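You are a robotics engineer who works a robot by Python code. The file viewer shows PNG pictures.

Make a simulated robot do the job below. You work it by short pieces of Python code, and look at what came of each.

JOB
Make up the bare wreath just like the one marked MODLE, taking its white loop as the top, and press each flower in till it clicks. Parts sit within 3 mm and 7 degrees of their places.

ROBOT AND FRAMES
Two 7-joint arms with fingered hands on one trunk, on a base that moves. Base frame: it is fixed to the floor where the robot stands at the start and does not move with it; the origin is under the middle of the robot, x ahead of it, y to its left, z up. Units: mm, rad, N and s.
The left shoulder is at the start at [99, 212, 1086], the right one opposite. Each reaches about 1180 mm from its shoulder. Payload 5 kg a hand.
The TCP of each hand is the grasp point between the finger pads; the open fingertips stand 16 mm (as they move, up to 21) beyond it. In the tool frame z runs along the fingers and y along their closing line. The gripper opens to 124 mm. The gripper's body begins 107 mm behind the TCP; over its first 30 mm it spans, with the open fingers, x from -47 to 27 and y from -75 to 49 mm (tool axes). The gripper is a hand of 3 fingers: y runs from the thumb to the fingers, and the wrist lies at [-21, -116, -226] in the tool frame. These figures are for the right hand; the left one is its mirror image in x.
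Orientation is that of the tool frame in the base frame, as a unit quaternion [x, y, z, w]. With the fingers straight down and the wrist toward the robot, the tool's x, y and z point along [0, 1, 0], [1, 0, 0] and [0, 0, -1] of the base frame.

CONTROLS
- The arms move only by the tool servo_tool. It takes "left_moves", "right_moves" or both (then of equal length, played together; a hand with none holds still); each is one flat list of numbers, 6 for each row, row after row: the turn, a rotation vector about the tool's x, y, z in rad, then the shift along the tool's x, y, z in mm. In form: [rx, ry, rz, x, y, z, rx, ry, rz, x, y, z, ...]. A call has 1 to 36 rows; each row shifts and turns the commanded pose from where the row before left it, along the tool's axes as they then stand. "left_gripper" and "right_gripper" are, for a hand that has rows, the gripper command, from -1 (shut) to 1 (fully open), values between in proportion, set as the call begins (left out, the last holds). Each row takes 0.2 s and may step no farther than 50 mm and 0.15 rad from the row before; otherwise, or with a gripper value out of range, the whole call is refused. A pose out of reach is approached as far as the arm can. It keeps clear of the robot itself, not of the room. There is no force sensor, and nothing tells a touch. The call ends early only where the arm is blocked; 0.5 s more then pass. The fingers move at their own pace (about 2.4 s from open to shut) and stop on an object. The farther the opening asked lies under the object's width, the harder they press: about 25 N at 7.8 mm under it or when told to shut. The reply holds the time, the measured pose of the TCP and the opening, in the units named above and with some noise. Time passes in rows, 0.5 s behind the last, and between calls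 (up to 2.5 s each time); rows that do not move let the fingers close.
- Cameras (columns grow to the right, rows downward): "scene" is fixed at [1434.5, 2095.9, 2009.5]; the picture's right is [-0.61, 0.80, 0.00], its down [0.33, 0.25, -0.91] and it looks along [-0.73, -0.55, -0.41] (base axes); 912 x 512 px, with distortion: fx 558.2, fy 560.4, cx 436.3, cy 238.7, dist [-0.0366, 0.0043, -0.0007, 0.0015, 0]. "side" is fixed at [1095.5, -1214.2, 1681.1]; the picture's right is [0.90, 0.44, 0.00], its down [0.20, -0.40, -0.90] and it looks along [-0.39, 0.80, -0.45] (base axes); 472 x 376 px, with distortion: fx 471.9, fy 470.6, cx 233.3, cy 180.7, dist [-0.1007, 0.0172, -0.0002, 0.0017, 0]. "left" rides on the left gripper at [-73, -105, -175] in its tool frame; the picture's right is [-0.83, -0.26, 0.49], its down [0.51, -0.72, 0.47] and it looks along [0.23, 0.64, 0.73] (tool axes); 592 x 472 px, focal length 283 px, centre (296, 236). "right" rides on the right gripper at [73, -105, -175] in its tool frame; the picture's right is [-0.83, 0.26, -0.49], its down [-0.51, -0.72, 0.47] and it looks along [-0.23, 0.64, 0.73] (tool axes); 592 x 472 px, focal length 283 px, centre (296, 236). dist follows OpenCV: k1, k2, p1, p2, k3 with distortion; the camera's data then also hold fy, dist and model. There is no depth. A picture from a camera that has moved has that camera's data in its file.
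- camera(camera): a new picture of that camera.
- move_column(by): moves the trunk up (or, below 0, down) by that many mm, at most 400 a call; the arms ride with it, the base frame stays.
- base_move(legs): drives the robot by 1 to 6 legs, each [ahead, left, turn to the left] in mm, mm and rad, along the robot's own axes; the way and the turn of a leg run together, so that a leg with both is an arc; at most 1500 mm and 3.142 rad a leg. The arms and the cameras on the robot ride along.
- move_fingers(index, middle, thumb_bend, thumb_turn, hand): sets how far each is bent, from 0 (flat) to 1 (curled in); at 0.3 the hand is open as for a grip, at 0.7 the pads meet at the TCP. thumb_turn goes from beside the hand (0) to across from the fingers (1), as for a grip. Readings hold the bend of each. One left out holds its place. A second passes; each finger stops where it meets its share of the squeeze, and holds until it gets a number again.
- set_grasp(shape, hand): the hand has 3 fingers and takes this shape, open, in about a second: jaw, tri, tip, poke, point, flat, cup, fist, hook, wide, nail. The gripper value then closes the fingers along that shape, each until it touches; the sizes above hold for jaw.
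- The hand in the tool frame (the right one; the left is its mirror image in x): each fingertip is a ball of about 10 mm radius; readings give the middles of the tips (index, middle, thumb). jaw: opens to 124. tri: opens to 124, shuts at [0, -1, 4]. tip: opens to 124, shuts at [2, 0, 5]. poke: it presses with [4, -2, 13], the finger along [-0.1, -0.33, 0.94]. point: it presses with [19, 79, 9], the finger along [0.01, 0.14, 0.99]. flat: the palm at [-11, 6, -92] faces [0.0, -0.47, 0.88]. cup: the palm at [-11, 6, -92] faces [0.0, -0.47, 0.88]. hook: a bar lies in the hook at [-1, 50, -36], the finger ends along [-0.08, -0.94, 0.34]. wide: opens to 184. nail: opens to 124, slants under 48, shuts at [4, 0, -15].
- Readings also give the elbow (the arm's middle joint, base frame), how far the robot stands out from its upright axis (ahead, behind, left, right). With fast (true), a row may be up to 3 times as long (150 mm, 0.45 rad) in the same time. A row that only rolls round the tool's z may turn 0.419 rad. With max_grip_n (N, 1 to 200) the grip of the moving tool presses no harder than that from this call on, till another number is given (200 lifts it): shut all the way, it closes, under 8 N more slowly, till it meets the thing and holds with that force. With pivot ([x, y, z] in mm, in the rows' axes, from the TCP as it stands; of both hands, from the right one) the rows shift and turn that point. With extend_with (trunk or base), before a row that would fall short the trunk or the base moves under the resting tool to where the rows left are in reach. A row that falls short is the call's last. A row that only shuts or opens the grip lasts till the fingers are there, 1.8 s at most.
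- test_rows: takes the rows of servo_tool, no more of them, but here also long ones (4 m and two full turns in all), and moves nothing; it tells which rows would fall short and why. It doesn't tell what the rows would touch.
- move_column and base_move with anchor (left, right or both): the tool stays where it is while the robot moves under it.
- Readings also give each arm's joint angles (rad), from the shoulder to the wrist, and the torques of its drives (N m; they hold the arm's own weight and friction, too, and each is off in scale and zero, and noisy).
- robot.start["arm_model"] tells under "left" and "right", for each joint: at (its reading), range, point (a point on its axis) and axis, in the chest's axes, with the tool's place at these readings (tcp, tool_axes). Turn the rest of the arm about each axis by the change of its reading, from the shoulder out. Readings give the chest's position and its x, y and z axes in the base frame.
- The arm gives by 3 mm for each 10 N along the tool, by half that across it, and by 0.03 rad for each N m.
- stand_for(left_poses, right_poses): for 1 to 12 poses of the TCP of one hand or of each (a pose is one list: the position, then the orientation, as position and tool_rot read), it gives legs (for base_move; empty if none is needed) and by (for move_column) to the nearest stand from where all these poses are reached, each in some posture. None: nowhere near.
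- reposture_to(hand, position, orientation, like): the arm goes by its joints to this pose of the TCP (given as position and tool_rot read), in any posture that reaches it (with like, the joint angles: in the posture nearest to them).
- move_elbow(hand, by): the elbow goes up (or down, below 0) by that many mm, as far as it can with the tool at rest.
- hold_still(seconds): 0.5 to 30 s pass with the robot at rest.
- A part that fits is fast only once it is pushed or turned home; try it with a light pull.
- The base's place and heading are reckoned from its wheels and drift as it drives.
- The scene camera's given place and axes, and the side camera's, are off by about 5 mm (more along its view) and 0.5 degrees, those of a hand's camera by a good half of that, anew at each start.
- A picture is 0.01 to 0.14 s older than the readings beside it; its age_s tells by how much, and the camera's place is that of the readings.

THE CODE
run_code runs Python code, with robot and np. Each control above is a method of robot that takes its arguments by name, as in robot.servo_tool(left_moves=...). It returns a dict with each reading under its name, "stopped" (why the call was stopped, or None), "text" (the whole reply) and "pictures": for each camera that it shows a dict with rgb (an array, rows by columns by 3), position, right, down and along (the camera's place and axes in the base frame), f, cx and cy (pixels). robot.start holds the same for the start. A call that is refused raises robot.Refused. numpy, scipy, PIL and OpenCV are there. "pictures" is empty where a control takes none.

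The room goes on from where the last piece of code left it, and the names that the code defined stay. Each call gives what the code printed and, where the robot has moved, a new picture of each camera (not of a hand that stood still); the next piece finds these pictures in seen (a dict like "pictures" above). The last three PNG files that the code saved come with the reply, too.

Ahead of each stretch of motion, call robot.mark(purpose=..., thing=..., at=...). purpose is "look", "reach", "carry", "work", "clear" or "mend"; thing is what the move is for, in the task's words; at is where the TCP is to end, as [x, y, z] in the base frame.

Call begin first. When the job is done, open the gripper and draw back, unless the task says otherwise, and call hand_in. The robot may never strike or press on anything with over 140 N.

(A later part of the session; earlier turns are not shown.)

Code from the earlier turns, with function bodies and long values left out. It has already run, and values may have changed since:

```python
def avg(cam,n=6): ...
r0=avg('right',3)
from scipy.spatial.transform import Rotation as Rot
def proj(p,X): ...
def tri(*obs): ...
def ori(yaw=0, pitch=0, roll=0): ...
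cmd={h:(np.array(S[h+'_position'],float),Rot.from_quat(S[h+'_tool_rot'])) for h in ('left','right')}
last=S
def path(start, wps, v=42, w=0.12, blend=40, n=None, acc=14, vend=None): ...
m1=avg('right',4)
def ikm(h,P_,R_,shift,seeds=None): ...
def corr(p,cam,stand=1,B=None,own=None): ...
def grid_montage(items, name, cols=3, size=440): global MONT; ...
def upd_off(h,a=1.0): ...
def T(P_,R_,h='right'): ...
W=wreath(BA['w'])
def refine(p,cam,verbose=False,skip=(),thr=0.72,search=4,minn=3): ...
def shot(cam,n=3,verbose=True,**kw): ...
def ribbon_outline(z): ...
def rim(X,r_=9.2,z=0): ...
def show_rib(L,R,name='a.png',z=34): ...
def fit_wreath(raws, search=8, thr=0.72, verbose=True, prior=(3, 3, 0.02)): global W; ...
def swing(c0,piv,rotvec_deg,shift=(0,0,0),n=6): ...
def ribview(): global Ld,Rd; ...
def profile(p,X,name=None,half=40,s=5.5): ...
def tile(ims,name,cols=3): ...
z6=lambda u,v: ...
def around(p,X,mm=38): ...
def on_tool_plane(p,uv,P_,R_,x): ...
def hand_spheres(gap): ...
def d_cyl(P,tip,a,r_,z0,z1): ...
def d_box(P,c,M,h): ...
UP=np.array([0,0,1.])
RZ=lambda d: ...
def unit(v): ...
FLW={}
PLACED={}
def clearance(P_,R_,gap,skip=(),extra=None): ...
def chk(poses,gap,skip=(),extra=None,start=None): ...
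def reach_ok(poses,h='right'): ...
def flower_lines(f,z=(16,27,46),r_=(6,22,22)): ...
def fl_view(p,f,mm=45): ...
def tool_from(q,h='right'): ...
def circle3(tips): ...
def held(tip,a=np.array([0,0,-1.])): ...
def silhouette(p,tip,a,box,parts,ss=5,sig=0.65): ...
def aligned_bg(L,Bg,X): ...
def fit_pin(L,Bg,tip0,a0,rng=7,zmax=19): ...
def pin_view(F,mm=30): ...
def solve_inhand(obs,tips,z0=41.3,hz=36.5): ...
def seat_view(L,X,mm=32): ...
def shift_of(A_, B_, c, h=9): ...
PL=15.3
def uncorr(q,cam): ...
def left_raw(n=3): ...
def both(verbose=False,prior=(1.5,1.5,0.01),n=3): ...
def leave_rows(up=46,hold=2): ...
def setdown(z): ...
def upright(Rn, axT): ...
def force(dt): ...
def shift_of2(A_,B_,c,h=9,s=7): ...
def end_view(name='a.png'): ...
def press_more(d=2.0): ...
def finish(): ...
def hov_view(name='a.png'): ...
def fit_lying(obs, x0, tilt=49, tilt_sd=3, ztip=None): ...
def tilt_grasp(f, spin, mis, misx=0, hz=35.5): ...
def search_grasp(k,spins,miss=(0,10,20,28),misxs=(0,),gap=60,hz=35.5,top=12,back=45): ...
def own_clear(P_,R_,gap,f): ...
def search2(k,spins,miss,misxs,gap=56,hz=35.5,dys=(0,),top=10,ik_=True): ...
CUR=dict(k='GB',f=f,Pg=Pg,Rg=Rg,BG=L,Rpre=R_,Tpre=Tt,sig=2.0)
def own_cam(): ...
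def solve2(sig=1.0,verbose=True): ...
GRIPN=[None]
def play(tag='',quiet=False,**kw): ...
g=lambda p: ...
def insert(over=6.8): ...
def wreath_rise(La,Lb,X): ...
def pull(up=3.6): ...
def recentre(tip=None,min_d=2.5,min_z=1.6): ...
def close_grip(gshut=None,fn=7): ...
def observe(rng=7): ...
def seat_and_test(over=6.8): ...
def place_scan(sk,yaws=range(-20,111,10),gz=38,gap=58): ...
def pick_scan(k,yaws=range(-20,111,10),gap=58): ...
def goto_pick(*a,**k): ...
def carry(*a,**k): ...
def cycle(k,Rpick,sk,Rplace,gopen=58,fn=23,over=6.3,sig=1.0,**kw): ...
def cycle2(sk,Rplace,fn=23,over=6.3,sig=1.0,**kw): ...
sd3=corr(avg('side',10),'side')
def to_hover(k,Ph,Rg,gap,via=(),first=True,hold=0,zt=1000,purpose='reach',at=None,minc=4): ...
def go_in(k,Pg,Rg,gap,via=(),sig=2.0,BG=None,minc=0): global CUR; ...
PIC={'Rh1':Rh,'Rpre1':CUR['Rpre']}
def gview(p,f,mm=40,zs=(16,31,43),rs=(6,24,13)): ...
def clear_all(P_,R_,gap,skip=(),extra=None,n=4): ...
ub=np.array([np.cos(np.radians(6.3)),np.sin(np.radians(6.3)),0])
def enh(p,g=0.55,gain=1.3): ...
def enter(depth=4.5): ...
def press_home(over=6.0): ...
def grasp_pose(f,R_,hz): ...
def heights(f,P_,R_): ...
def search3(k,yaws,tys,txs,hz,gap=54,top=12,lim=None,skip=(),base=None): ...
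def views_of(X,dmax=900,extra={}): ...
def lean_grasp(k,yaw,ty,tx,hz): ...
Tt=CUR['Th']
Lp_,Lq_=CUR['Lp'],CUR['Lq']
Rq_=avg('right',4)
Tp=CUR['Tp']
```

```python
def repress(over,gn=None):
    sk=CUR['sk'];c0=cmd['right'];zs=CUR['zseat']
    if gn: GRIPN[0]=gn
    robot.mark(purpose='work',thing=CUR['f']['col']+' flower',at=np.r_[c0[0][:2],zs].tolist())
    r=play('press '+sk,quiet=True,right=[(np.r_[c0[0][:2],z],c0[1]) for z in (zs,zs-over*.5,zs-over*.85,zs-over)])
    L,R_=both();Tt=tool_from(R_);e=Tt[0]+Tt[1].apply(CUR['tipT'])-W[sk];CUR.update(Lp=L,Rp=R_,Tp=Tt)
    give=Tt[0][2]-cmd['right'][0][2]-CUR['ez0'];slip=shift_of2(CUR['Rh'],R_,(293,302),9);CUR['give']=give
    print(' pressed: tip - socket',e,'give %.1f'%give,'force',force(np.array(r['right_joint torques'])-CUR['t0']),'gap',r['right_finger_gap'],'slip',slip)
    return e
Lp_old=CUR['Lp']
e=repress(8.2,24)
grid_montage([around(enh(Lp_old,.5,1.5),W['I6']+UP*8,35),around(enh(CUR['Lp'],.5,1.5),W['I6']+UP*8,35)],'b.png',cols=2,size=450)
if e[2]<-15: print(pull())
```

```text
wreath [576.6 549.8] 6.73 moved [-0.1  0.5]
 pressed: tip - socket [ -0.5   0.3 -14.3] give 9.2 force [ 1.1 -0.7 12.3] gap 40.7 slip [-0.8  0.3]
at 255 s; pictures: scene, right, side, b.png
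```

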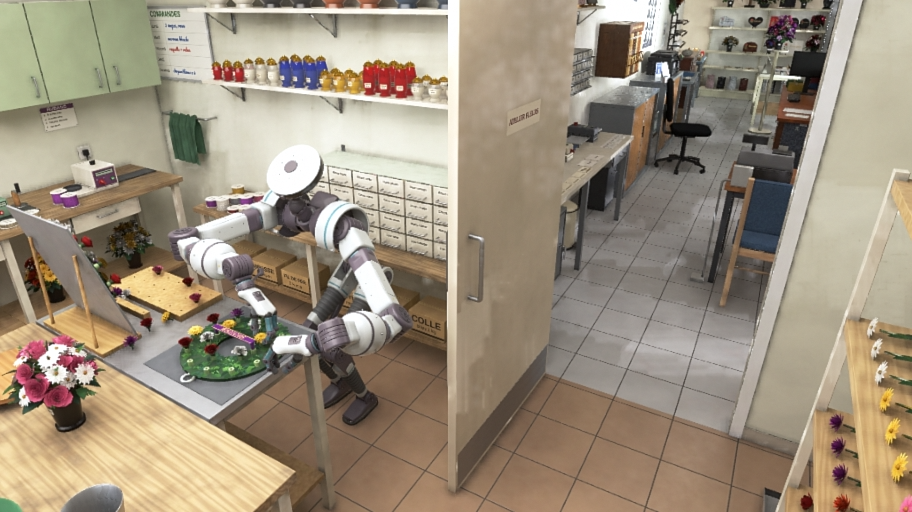

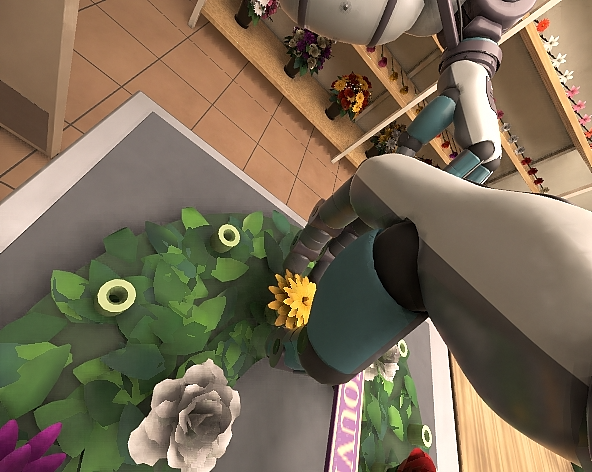

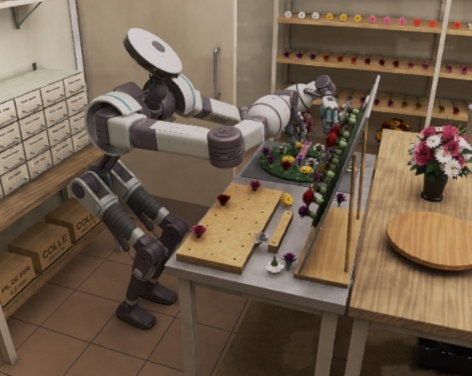

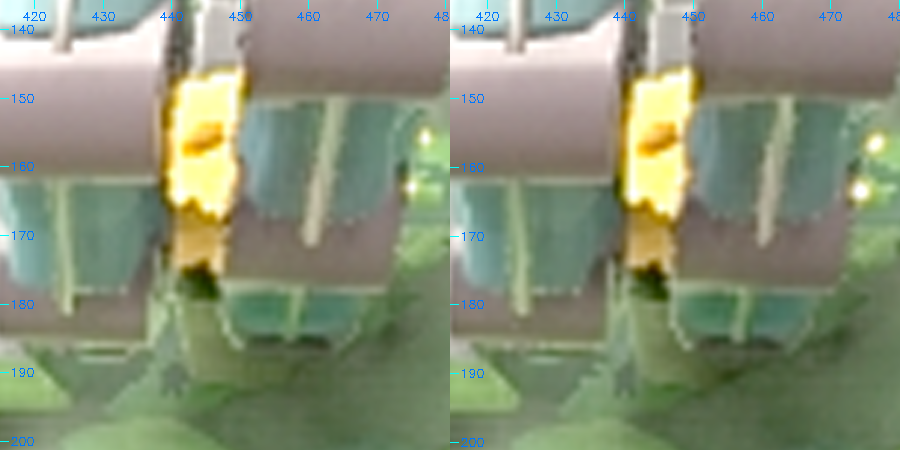

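```python
Lp_,Rp_=CUR['Lp'],CUR['Rp']
print('I6 dot',tri((Lp_,(444.9,155.6)),(Rp_,(305.0,300.0)))[0]-W['I6'])
items=[]
for k,p in(('I6',Lp_),('I6',Rp_),('I4',CUR['BG']),('O3',CUR['BG']),('I4',PIC['GCpre']),('O3',PIC['GCpre'])):
    X=W[k]+UP*(38-PL);items.append(around(p,X,25)+(proj(p,[X,W[k]]),))
grid_montage(items,'a.png',cols=3,size=420)
print(last['right_fingertips'],last['right_joint torques'],CUR['t0'])
```

```text
I6 dot [-0.8  3.2 24.3]
[[8.5, 29.4, 4.9], [-15.4, 30.5, 3.9], [-1.4, -33.2, 3.6]] [37.45, -3.76, 11.24, -0.58, 0.7, -0.53, 0.75] [45.7 -3.2 17.2 -1.3  0.3  0.6  0.6]
at 255 s; pictures: a.png
```

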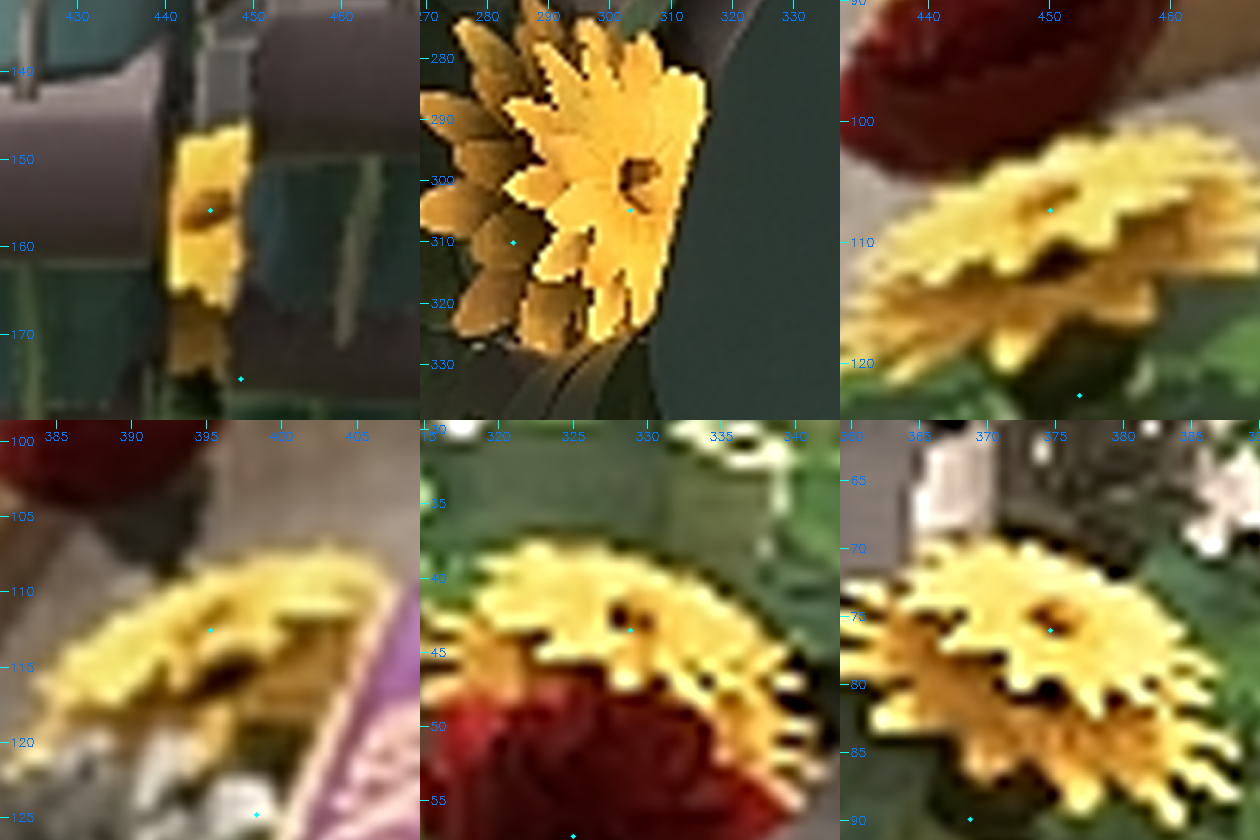

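```python
def straighten(dotW,over=6.5,zdot=39):
    sk=CUR['sk'];Tt=CUR['Tp'];c0=cmd['right'];tw=Tt[0]+Tt[1].apply(CUR['tipT']);a=unit(dotW-tw)
    CUR['axT']=Tt[1].inv().apply(a)
    Q=upright(Tt[1],CUR['axT'])*Tt[1].inv();d=tw+Q.apply(Tt[0]-tw)-Tt[0]+np.r_[(W[sk]-tw)[:2],0]*0.7
    print('turn',np.degrees(Q.as_rotvec()),'shift',d)
    CUR['zseat']+=d[2];zs=CUR['zseat'];xy=c0[0][:2]+d[:2]
    half=Rot.from_rotvec(Q.as_rotvec()/2)*c0[1]
    pr=[(np.r_[c0[0][:2],zs-2],c0[1]),(np.r_[c0[0][:2]+d[:2]/2,zs+0.5],half),(np.r_[xy,zs+0.5],Q*c0[1])]+[(np.r_[xy,zs-over*t],Q*c0[1]) for t in(.4,.8,1)]
    robot.mark(purpose='work',thing=CUR['f']['col']+' flower',at=np.r_[xy,zs].tolist())
    r=play('press '+sk,quiet=True,right=pr)
    L,R_=both();Tt=tool_from(R_);e=Tt[0]+Tt[1].apply(CUR['tipT'])-W[sk];CUR.update(Lp=L,Rp=R_,Tp=Tt)
    give=Tt[0][2]-cmd['right'][0][2]-CUR['ez0'];slip=shift_of2(CUR['Rh'],R_,(293,302),9);CUR['give']=give
    print(' pressed: tip - socket',e,'give %.1f'%give,'force',force(np.array(r['right_joint torques'])-CUR['t0']),'gap',r['right_finger_gap'],'slip',slip,'axis',Tt[1].apply(CUR['axT'])*57.3)
    return e
e=straighten(tri((Lp_,(444.9,155.6)),(Rp_,(305.0,300.0)))[0],over=6.3)
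X=W['I6']+UP*24
grid_montage([around(p,X,25)+(proj(p,[X,W['I6']]),) for p in(CUR['Lp'],CUR['Rp'])],'a.png',cols=2,size=450)
```

```text
turn [4.2 0.4 0. ] shift [ 0.6 -2.6  0.1]
 wreath [576.7 549.6] 6.63 moved [ 0.  -0.2]
 pressed: tip - socket [ -0.6   0.3 -14.3] give 7.3 force [ 2.2  0.3 10. ] gap 40.3 slip [-0.2 -0. ] axis [ 0.2 -0.1 57.3]
at 257 s; pictures: scene, right, side, a.png
```

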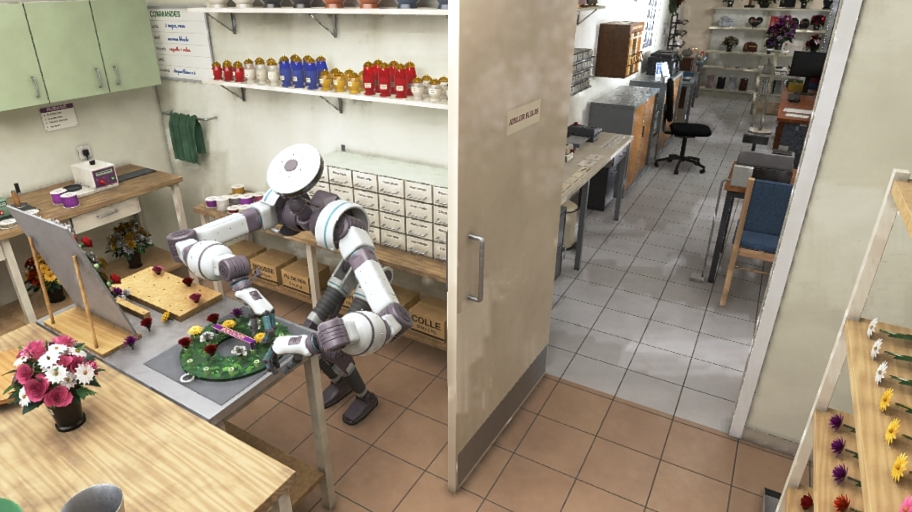

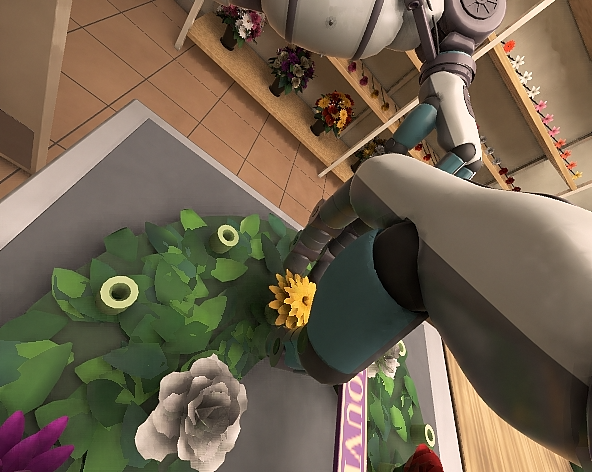

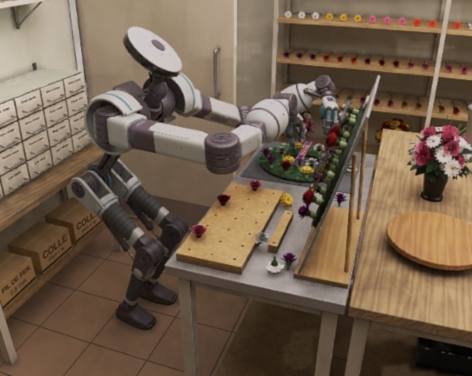

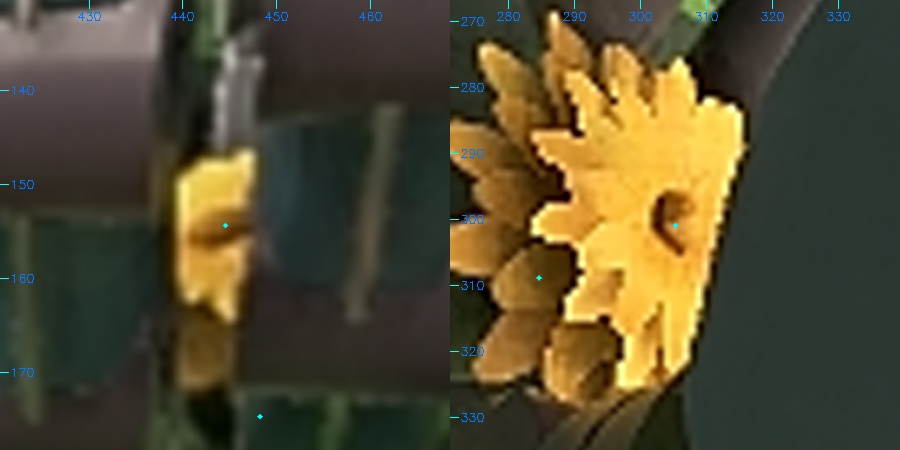

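```python
print(pull(3.8));end_view()
```

```text
pull: flower rose 2.4 mm, wreath beside it rose 2.0 mm own view of wreath moved px [-1. -0.] force [ 1.8 -0.  -6. ]
 wreath near it rose 2.2 (19 patches)
(np.float64(2.3635112681408468), np.float64(2.246061361908076))
at 258 s; pictures: scene, side, a.png
```

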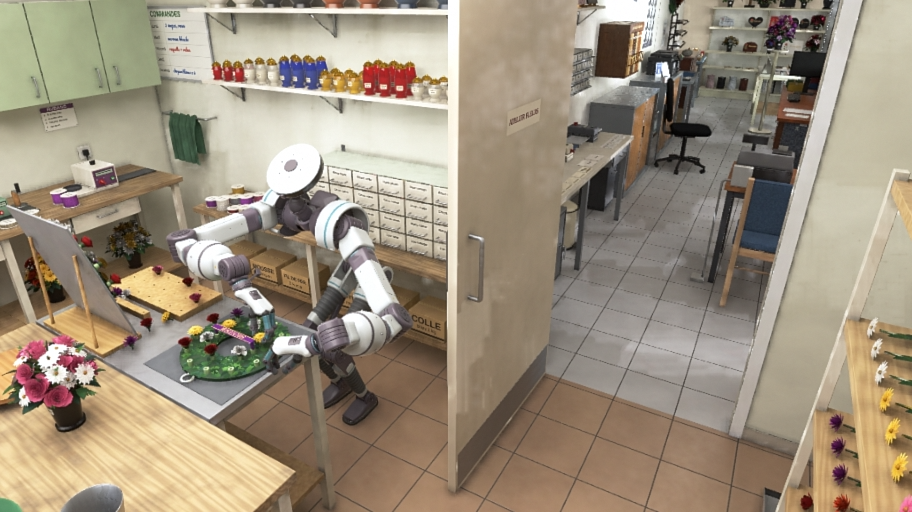

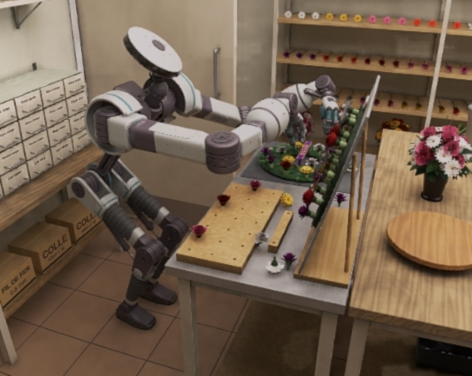

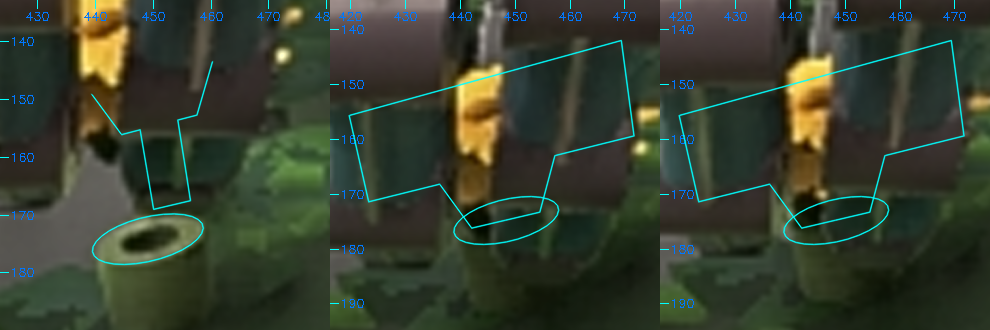

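```python
yaws=list(range(-60,151,15));print('yaw ',yaws)
P0=dict(PLACED);rem=['O7','O8','O9','O10','O11','O12','O1']
for sk in rem:
    PLACED.clear();PLACED.update(P0);PLACED['I6']='yellow'
    a=place_scan(sk,yaws,gz=35,gap=56)
    for o in rem:
        if o!=sk: PLACED[o]='x'
    b=place_scan(sk,yaws,gz=35,gap=56)
    print(sk,'now ',a);print(sk,'last',b)
PLACED.clear();PLACED.update(P0)
for k in('H04','RA','PA'): print(k,pick_scan(k,yaws,gap=56))
V=views_of(FLW['YL']['tip']+FLW['YL']['ax']*30,dmax=600,extra={'YAgrip':CUR['Rgrip']})
grid_montage([fl_view(p,FLW['YL'],40) for p in V.values()],'a.png',cols=4,size=320)
```

```text
yaw  [-60, -45, -30, -15, 0, 15, 30, 45, 60, 75, 90, 105, 120, 135, 150]
O7 now  [-6, -9, -6, -9, -4, 6, 18, 29, 26, 16, 8, 5, 8, 4, -3]
O7 last [-6, -9, -6, -9, -4, 6, 6, 0, 1, 0, 3, 5, 8, 4, -3]
O8 now  [0, -8, -9, -8, -8, -1, 10, 22, 33, 36, 36, 32, 21, 10, 1]
O8 last [0, -8, -9, -8, -8, -1, 1, 0, 3, 5, 8, 16, 21, 10, 1]
O9 now  [-4, 1, 6, 15, 27, 36, 36, 25, 14, 4, -3, -4, 1, 6, 12]
O9 last [-4, 1, 6, 0, 1, 0, 3, 5, 8, 4, -3, -4, 1, 6, 12]
O10 now  [-8, -1, 10, 22, 33, 36, 30, 20, 11, 6, 1, -4, -3, 4, 14]
O10 last [-8, -1, 1, 0, 3, 5, 8, 16, 11, 6, 1, -4, -3, 4, 6]
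O11 now  [36, 36, 36, 25, 14, 4, -3, -4, 1, 10, 21, 33, 36, 27, 17]
O11 last [1, 0, 3, 5, 8, 4, -3, -4, 1, 10, 21, 16, 6, 0, 1]
O12 now  [33, 36, 36, 32, 21, 10, 1, -4, -3, 4, 14, 25, 36, 33, 23]
O12 last [3, 5, 8, 16, 21, 10, 1, -4, -3, 4, 6, 0, 1, 0, 3]
O1 now  [14, 4, -3, -4, 1, 10, 21, 16, 8, 5, 8, 4, -6, -9, -6]
O1 last [8, 4, -3, -4, 1, 10, 21, 16, 6, 0, 1, 0, -6, -9, -6]
H04 [36, 36, 36, 36, 36, 36, 36, 36, 36, 36, 36, 36, 36, 36, 36]
RA [12, 10, 4, 1, 1, 1, 1, 7, 12, 17, 7, -22, -50, -63, -53]
PA [-8, -7, -5, -2, -2, -4, -12, -32, -48, -51, -47, -50, -26, -23, -8]
   p [ 634. -110. 1092.] d 360 [336. 165.] dir [0.0, 0.82, -0.58] True
   R_ [ 557.  504. 1112.] d 401 [438. 352.] dir [0.19, -0.8, -0.57] True
   r2 [ 259.  365. 1226.] d 540 [228. 329.] dir [0.7, -0.34, -0.64] False
   r3 [ 570.  157. 1143.] d 268 [207. 426.] dir [0.24, 0.1, -0.97] False
   r4 [ 569.  156. 1088.] d 216 [234. 432.] dir [0.3, 0.13, -0.94] False
   r6 [ 452.  626. 1125.] d 536 [529. 441.] dir [0.34, -0.82, -0.45] False
   Rp [ 459.  625. 1100.] d 521 [549. 455.] dir [0.34, -0.85, -0.42] False
   Ra [ 488.   -8. 1089.] d 318 [314. 206.] dir [0.46, 0.61, -0.65] True
   r4c [ 570.  162. 1088.] d 215 [229. 442.] dir [0.3, 0.1, -0.95] False
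   R2p [ 438.  452. 1114.] d 404 [443. 368.] dir [0.49, -0.66, -0.57] True
   R3p [ 435.  450. 1093.] d 393 [458. 362.] dir [0.51, -0.68, -0.53] True
   Rg_ [ 374.  308. 1156.] d 396 [372. 319.] dir [0.66, -0.31, -0.69] True
   Rh [ 607.  -68. 1091.] d 328 [256. 159.] dir [0.08, 0.77, -0.63] True
   Rnow [ 566.  521. 1079.] d 395 [437. 351.] dir [0.17, -0.85, -0.49] False
   Ra1 [ 633. -115. 1122.] d 383 [330. 181.] dir [0.01, 0.78, -0.62] False
   GCh [ 638. -109. 1129.] d 383 [324. 187.] dir [-0.01, 0.77, -0.64] True
   YAgrip [ 617.  -66. 1053.] d 302 [269. 131.] dir [0.06, 0.83, -0.56] True
at 258 s; pictures: a.png
```

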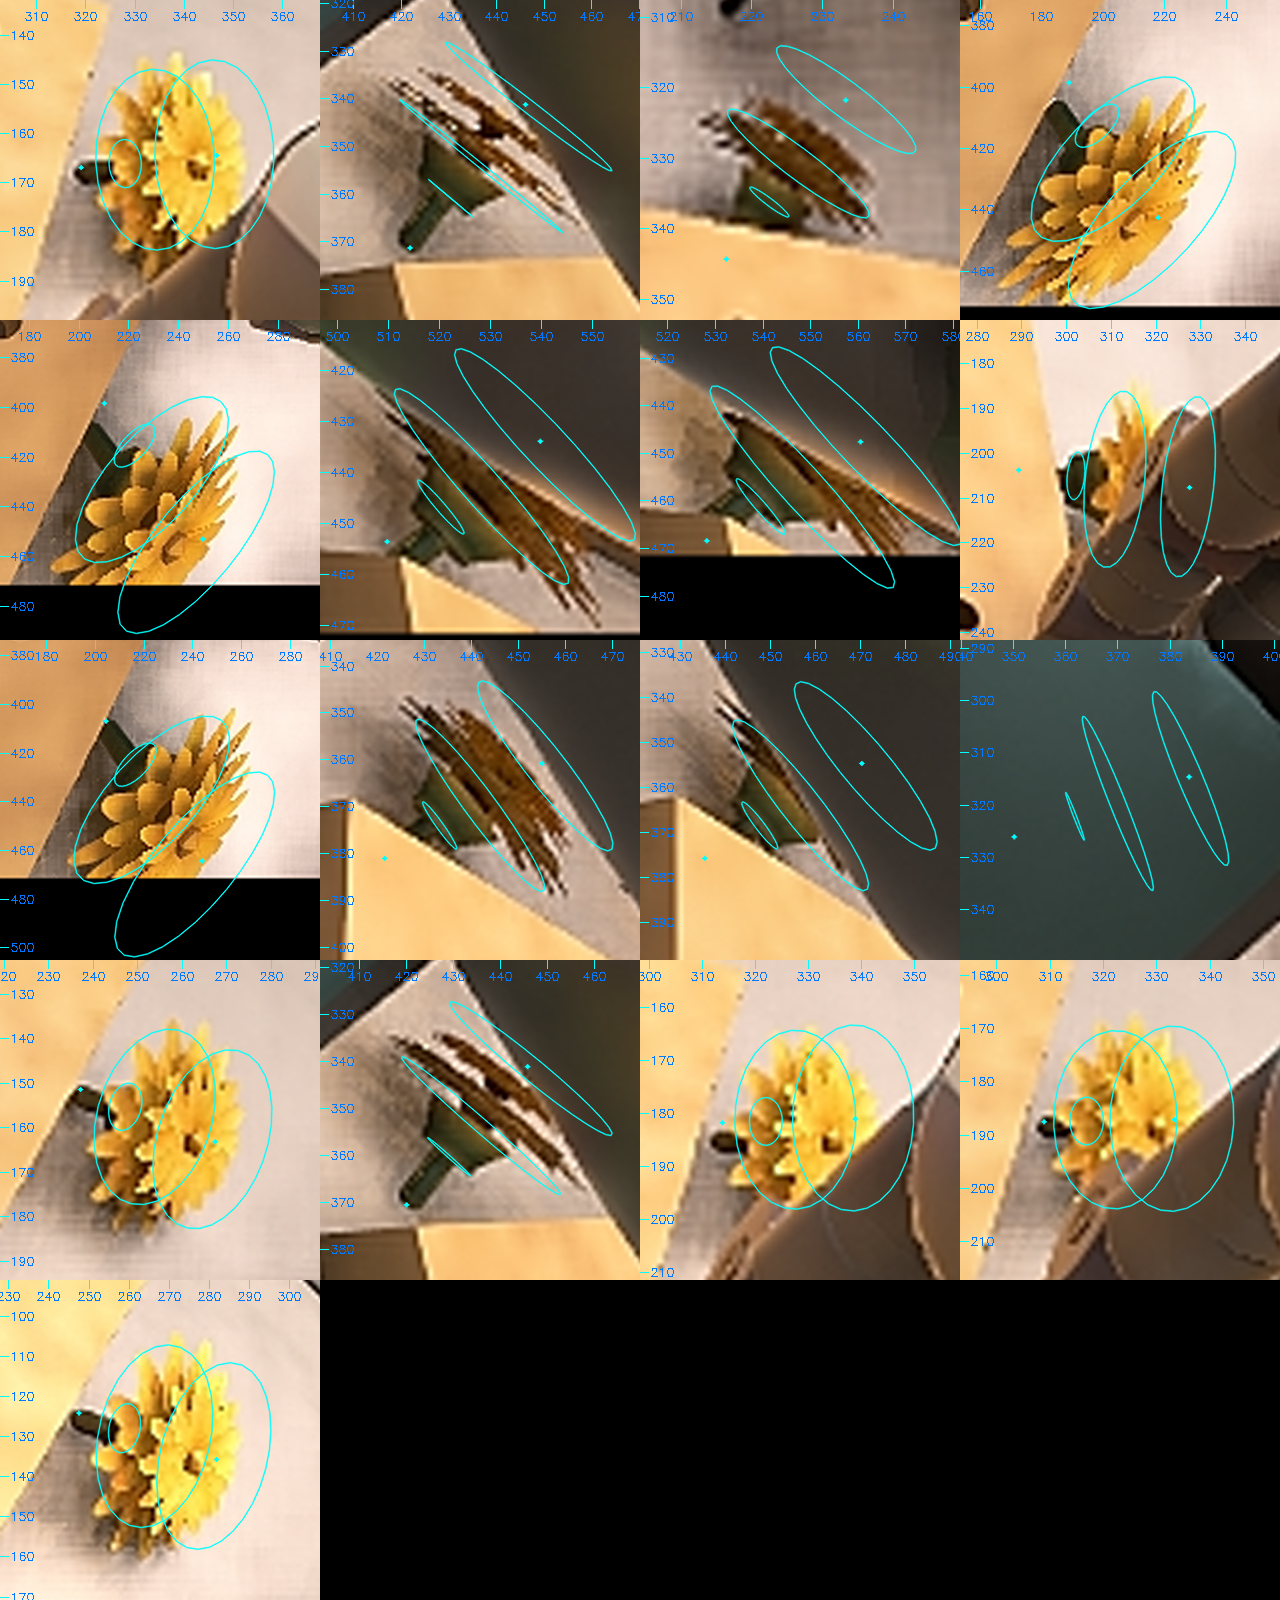

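```python
PIC['YAgrip']=CUR['Rgrip'];PIC['YApre']=CUR['Rpre']
f=FLW['GD']
ps=[PIC['Rpre1'],PIC['Rh1'],PIC['YAh'],corr(r0,'right',stand=0),corr(m1,'right',stand=0),sd3]
items=[gview(p,f) for p in ps]+[gview(p,dict(tip=np.array([634.1,-14.0,863.0]),ax=f['ax'])) for p in (PIC['Rpre1'],corr(r0,'right',stand=0),corr(m1,'right',stand=0))]
grid_montage(items,'a.png',cols=3,size=400)
```

```text
at 258 s; pictures: a.png
```

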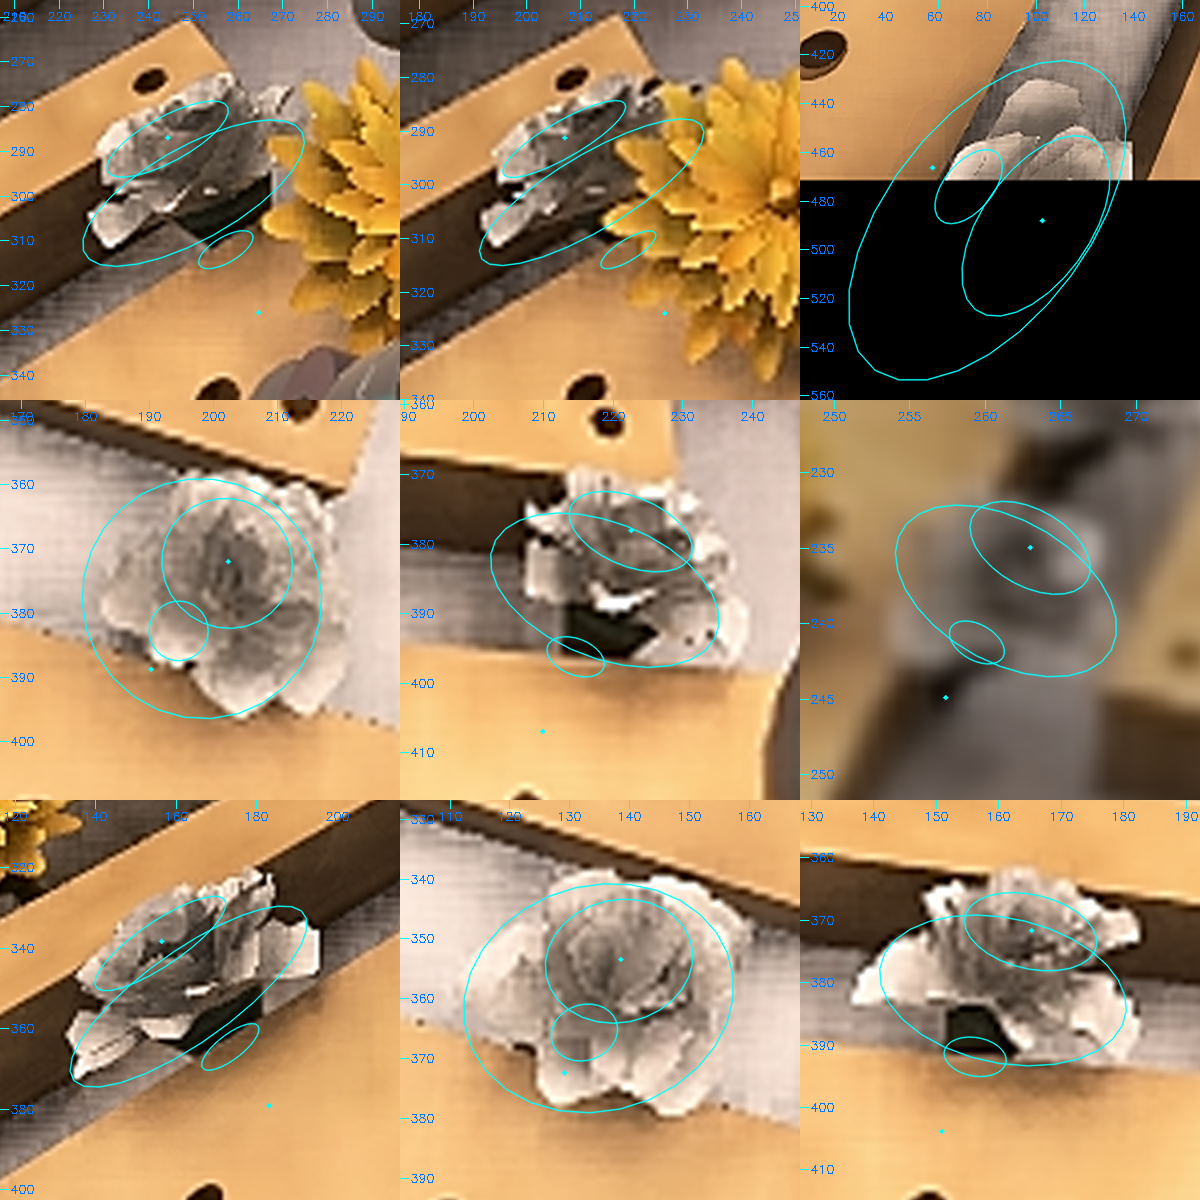

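```python
FLW['GD']['tip']=np.array([643.6,-94.7,863.0])
Pg,Rg=tilt_grasp(FLW['GD'],176,4.5,0,32.6);Pg=Pg+ub*1.8-Rg.apply([0,1.2,0])
for mx in (0,2,-2):
    R2=Rg*Rot.from_euler('x',mx,degrees=True);P2=Pg+Rg.apply([0,32,4.5])-R2.apply([0,32,4.5])
    print(mx,heights(FLW['GD'],P2,R2),clear_all(P2,R2,56,skip=('GD',)),ikm('right',P2,R2,(0,0,0),[last['right_joint angles']])[1::2])
```

```text
0 [31.6 34.  33.4] [(0.3, 'rack'), (0.4, 'bar'), (16.8, 'table'), (17.6, 'model')] (np.float64(0.006715466074536037), np.float64(0.3503075578206416))
2 [31.6 34.  35.7] [(0.1, 'rack'), (0.4, 'bar'), (14.2, 'model'), (16.6, 'table')] (np.float64(0.006379190152399824), np.float64(0.3577564813888705))
-2 [31.5 34.  31.2] [(0.3, 'bar'), (0.5, 'rack'), (17.0, 'table'), (21.4, 'model')] (np.float64(0.0070436564225050645), np.float64(0.3430527986879437))
at 258 s; pictures: none, as the robot has not moved
```

```python
Pg,Rg=tilt_grasp(FLW['GD'],176.5,3,0,32.7);Pg=Pg+ub*1.6-Rg.apply([0,1.2,0])
R2=Rg*Rot.from_euler('x',-1.5,degrees=True);Pg=Pg+Rg.apply([0,32,4.5])-R2.apply([0,32,4.5]);Rg=R2
print(heights(FLW['GD'],Pg,Rg),clear_all(Pg,Rg,56,skip=('GD',)))
Ph=Pg+UP*34+ub*4
via=[(Ph+np.array([-25,50,42.]),Rg)]
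pre,top=leave_rows(max(985-cmd['right'][0][2],40),2);st=pre[-1]
pr=pre+path(st,[top]+via+[T(Ph,Rg)],blend=30,acc=24,vend=12)
c=chk(pr[len(pre):],56,start=st);print(len(pr),c)
if c[0]>8:
    finish()
    res=to_hover('GD',Ph,Rg,56,via=via,hold=2,zt=985,at=Pg)
    if res:
        Lh,Rh=res
        ok=go_in('GD',Pg,Rg,56,sig=2.0,minc=-1)
        Rp_=CUR['Rpre'];Tt=CUR['Tpre'];tips=Tt[0]+Tt[1].apply(last['right_fingertips'])
        print(clear_all(*Tt,56,skip=('GD',)))
        grid_montage([gview(Rp_,FLW['GD'],50)+(proj(Rp_,tips),)],'a.png',cols=1,size=600)
```

```text
[31.9 33.8 31.9] [(0.7, 'rack'), (0.8, 'bar'), (14.6, 'model'), (16.9, 'table')]
25 (14.7, 'GD', 20)
GD rows 25 leave (17.6, 'I5', 0) clear (12.3, 'I6', 0) True flower px [[270.0, 323.0], [290.0, 312.0]]
right at [658.4 -94.3 931.1] err [-0.6  0.8 -2.1] rot err(base,deg) [-0.02, -0.38, -0.09] gap 55.5 t 265.0 stopped None
[320.9, -241.6, 1061.5] [2.1, 0.817, -1.225, 1.007, 2.093, -1.901, -1.143]
 wreath [577.3 549.3] 6.57 moved [ 0.6 -0.3]
4 (-0.9, 'bar', 3) [8.9, 3.8, 4.5, 4.3]
 wreath [577.7 549.1] 6.56 moved [ 0.4 -0.2]
off [1.9 0.7 0.2] finger heights [33.4 34.4 32.7] [[7.4, 38.0, 4.9], [-15.9, 37.8, 5.2], [0.2, -39.1, 3.8]]
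[(-1.0, 'bar'), (2.1, 'rack'), (13.8, 'model'), (17.3, 'table')]
at 266 s; pictures: scene, right, side, a.png
```

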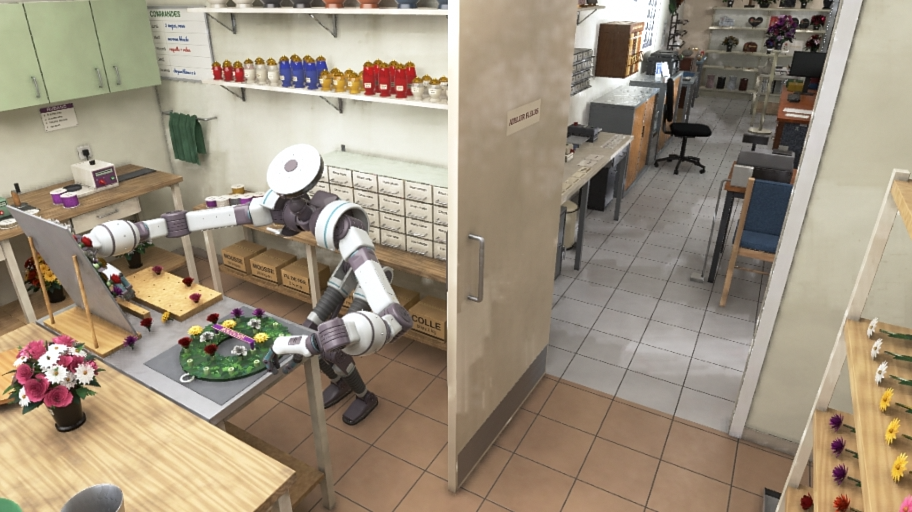

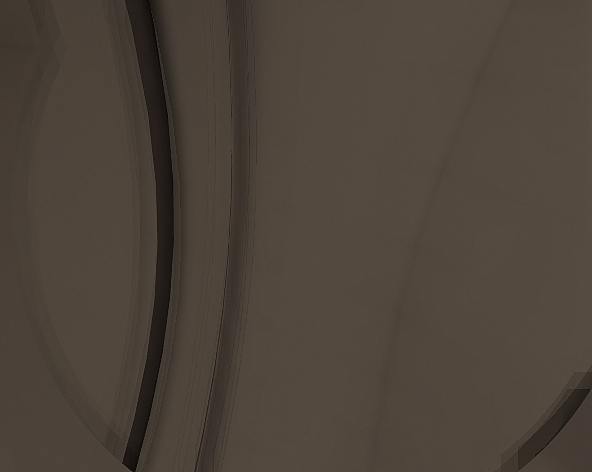

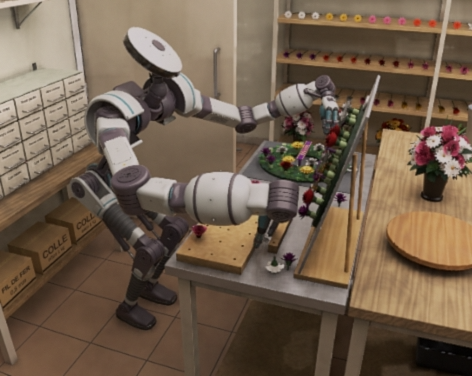

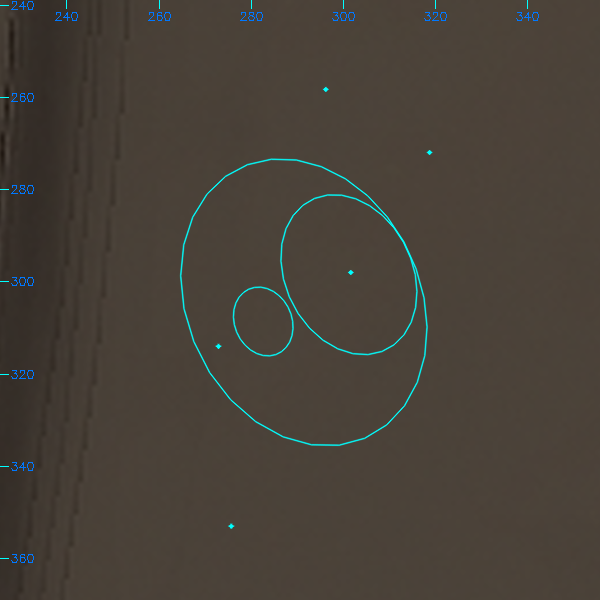

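```python
ok=close_grip(fn=10);print(ok)
s=corr(avg('side',6),'side',stand=0)
Tt=CUR['Tg'];tips=Tt[0]+Tt[1].apply(last['right_fingertips'])
grid_montage([around(s,Pg,70)+(proj(s,tips),),around(CUR['Lgrip'],Pg,70)+(proj(CUR['Lgrip'],tips),)],'a.png',cols=2,size=500)
```

```text
wreath [577.4 549.1] 6.60 moved [-0.3  0.1]
 gap 44.2 circle [-2.4 -0.3] 33.3 tip in tool [-0.2  0.2 37.6] tips [[9.0, 31.0, 4.8], [-15.8, 30.2, 4.5], [-0.1, -33.5, 2.9]] t 267.6
 in hand: tip [-0.2 -0.1 37.6] sd [1.8 1.7 2. ] axis*57 [ -3.7  -0.3 -57.2] cost 0.2
 finger heights on flower [33.1 34.8 33.6]
True
at 268 s; pictures: scene, right, side, a.png
```

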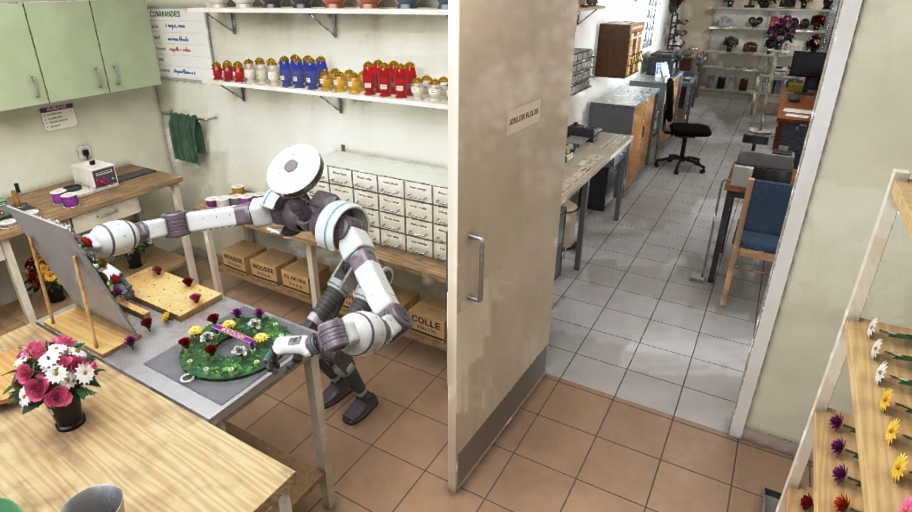

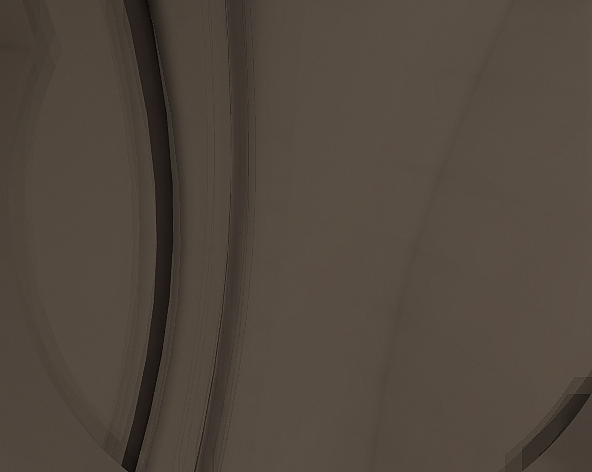

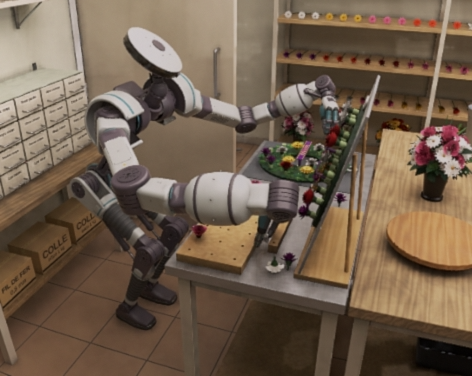

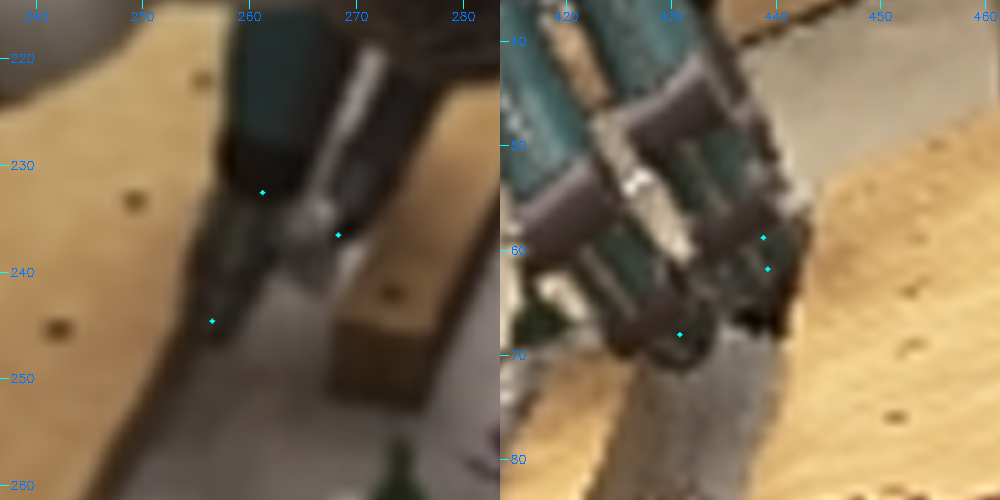

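```python
c0=cmd['right']
via=[(c0[0]+np.array([-10,8,70.]),c0[1]),(np.array([635,120,992.]),ori(72))]
GRIPN[0]=16
ok=carry('O1',ori(35),via=via,lift=(4,11,22,36))
print(ok)
def hov2(name='a.png',z=43):
    sk=CUR['sk'];Tt=CUR['Th'];tw=Tt[0]+Tt[1].apply(CUR['tipT']);aw=Tt[1].apply(CUR['axT']);F=dict(CUR['F']);F['L']=enh(F['L'])
    grid_montage([pin_view(F,26)+(proj(CUR['Lh'],rim(W[sk])),),around(enh(CUR['Lh']),F['tip']+F['ax']*8,26),(enh(CUR['Rh'],.7,1.2),(288,305),36,proj(CUR['Rh'],[tw,tw+aw*z]),proj(CUR['Rh'],rim(W[sk])))],name,cols=3,size=440)
if 'Th' in CUR: hov2()
```

```text
O1 rows 24 clear (16.7, 'rack', 0) True
right at [733.8 528.6 938.3] err [0.4 0.4 0.4] rot err(base,deg) [0.1, -0.25, 0.24] gap 42.9 t 272.9 stopped None
 gap 42.9 elbow [449.5, 61.7, 1120.9] q [2.267, 0.12, -1.491, 1.306, 1.192, -1.168, 0.621]
 wreath [578.  549.7] 6.64 moved [0.6 0.5]
 pin fit [-0.2  0.8 -1.5] q 0.18 visible 19 head shift px [ 6.3 -4.9]
 in hand: tip [-0.4  0.1 37. ] sd [1.7 0.4 0.9] axis*57 [ -3.4  -0.5 -57.2] cost 0.4
 tip - socket [-1.  -0.6  8.9] axis*57 [-0.5  0.  57.3]
True
at 273 s; pictures: scene, right, side, a.png
```

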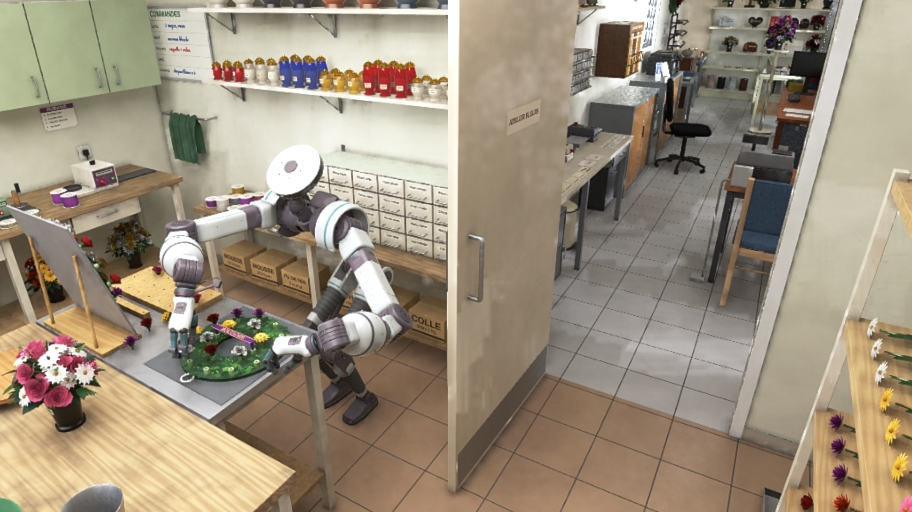

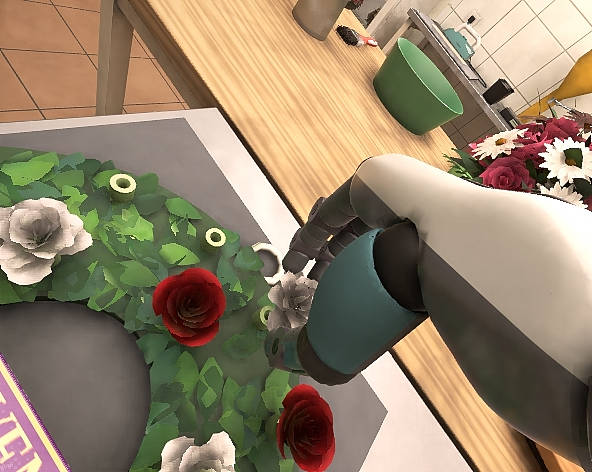

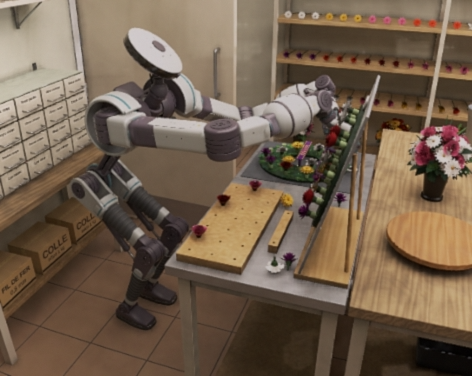

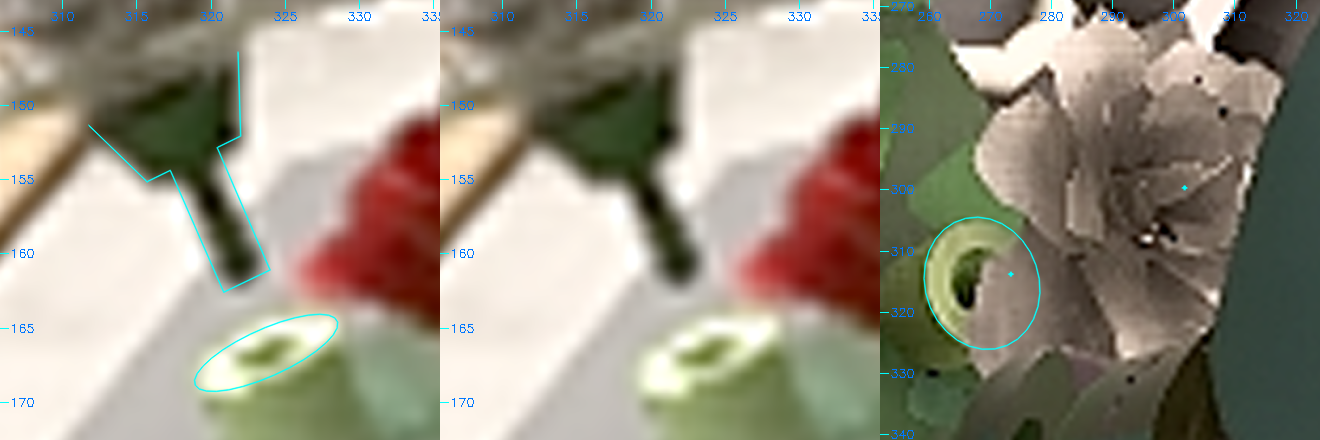

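```python
CUR['tip0']=CUR['tip0']+np.array([-1.5,0,0]);CUR['tipT'],CUR['axT']=solve2(sig=2.0)
CUR['Rgrip']=CUR['Rh']
GRIPN[0]=22
enter()
e=CUR['Te'][0]+CUR['Te'][1].apply(CUR['tipT'])-W['O1']
import shutil;shutil.copy('a.png','b.png')
def press_home(over=6.0):
    sk=CUR['sk'];c0=cmd['right'];z0=c0[0][2];zs=CUR['zseat']
    zz=[z for z in (zs+6,zs+2) if z<z0-1.5]+[zs-over*.35,zs-over*.75,zs-over]
    r=play('press '+sk,quiet=True,right=[(np.r_[c0[0][:2],z],c0[1]) for z in zz])
    L,R_=both();Tt=tool_from(R_);e=Tt[0]+Tt[1].apply(CUR['tipT'])-W[sk];CUR.update(Lp=L,Rp=R_,Tp=Tt)
    give=Tt[0][2]-cmd['right'][0][2]-CUR['ez0'];slip=shift_of2(CUR['Rh'],R_,(293,302),9);CUR['give']=give
    print(' pressed: tip - socket',e,'give %.1f'%give,'force',force(np.array(r['right_joint torques'])-CUR['t0']),'gap',r['right_finger_gap'],'slip',slip)
    ok=-PL-2.8<e[2]<-PL+1.8 and np.linalg.norm(e[:2])<3 and give>3.2
    if ok:
        a,b=pull(3.8);ok=b>1.3 and a-b<1.3
    end_view();print('fast' if ok else 'CHECK');return ok
if e[2]<-3.0: ok=press_home(6.8)
```

```text
in hand: tip [-1.5  0.1 37.3] sd [1.7 0.4 0.9] axis*57 [ -1.8  -0.5 -57.3] cost 0.4
 wreath [577.8 549.9] 6.62 moved [-0.2  0.2]
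 entered: tip - socket [-0.7  0.3 -5.6] give -1.1 force [ 0.4  0.6 -0.3] slip [-0.  -0.2]
 wreath [578.  550.3] 6.61 moved [0.2 0.4]
 pressed: tip - socket [ -0.1  -0.5 -16.5] give 5.6 force [ 0.3 -2.   8.6] gap 42.0 slip [0.7 0.1]
 pull: flower rose 1.5 mm, wreath beside it rose 1.5 mm own view of wreath moved px [-0.7  0.3] force [ 3.   0.9 -6.1]
 wreath near it rose 1.3 (5 patches)
fast
at 276 s; pictures: scene, right, side, b.png, a.png
```

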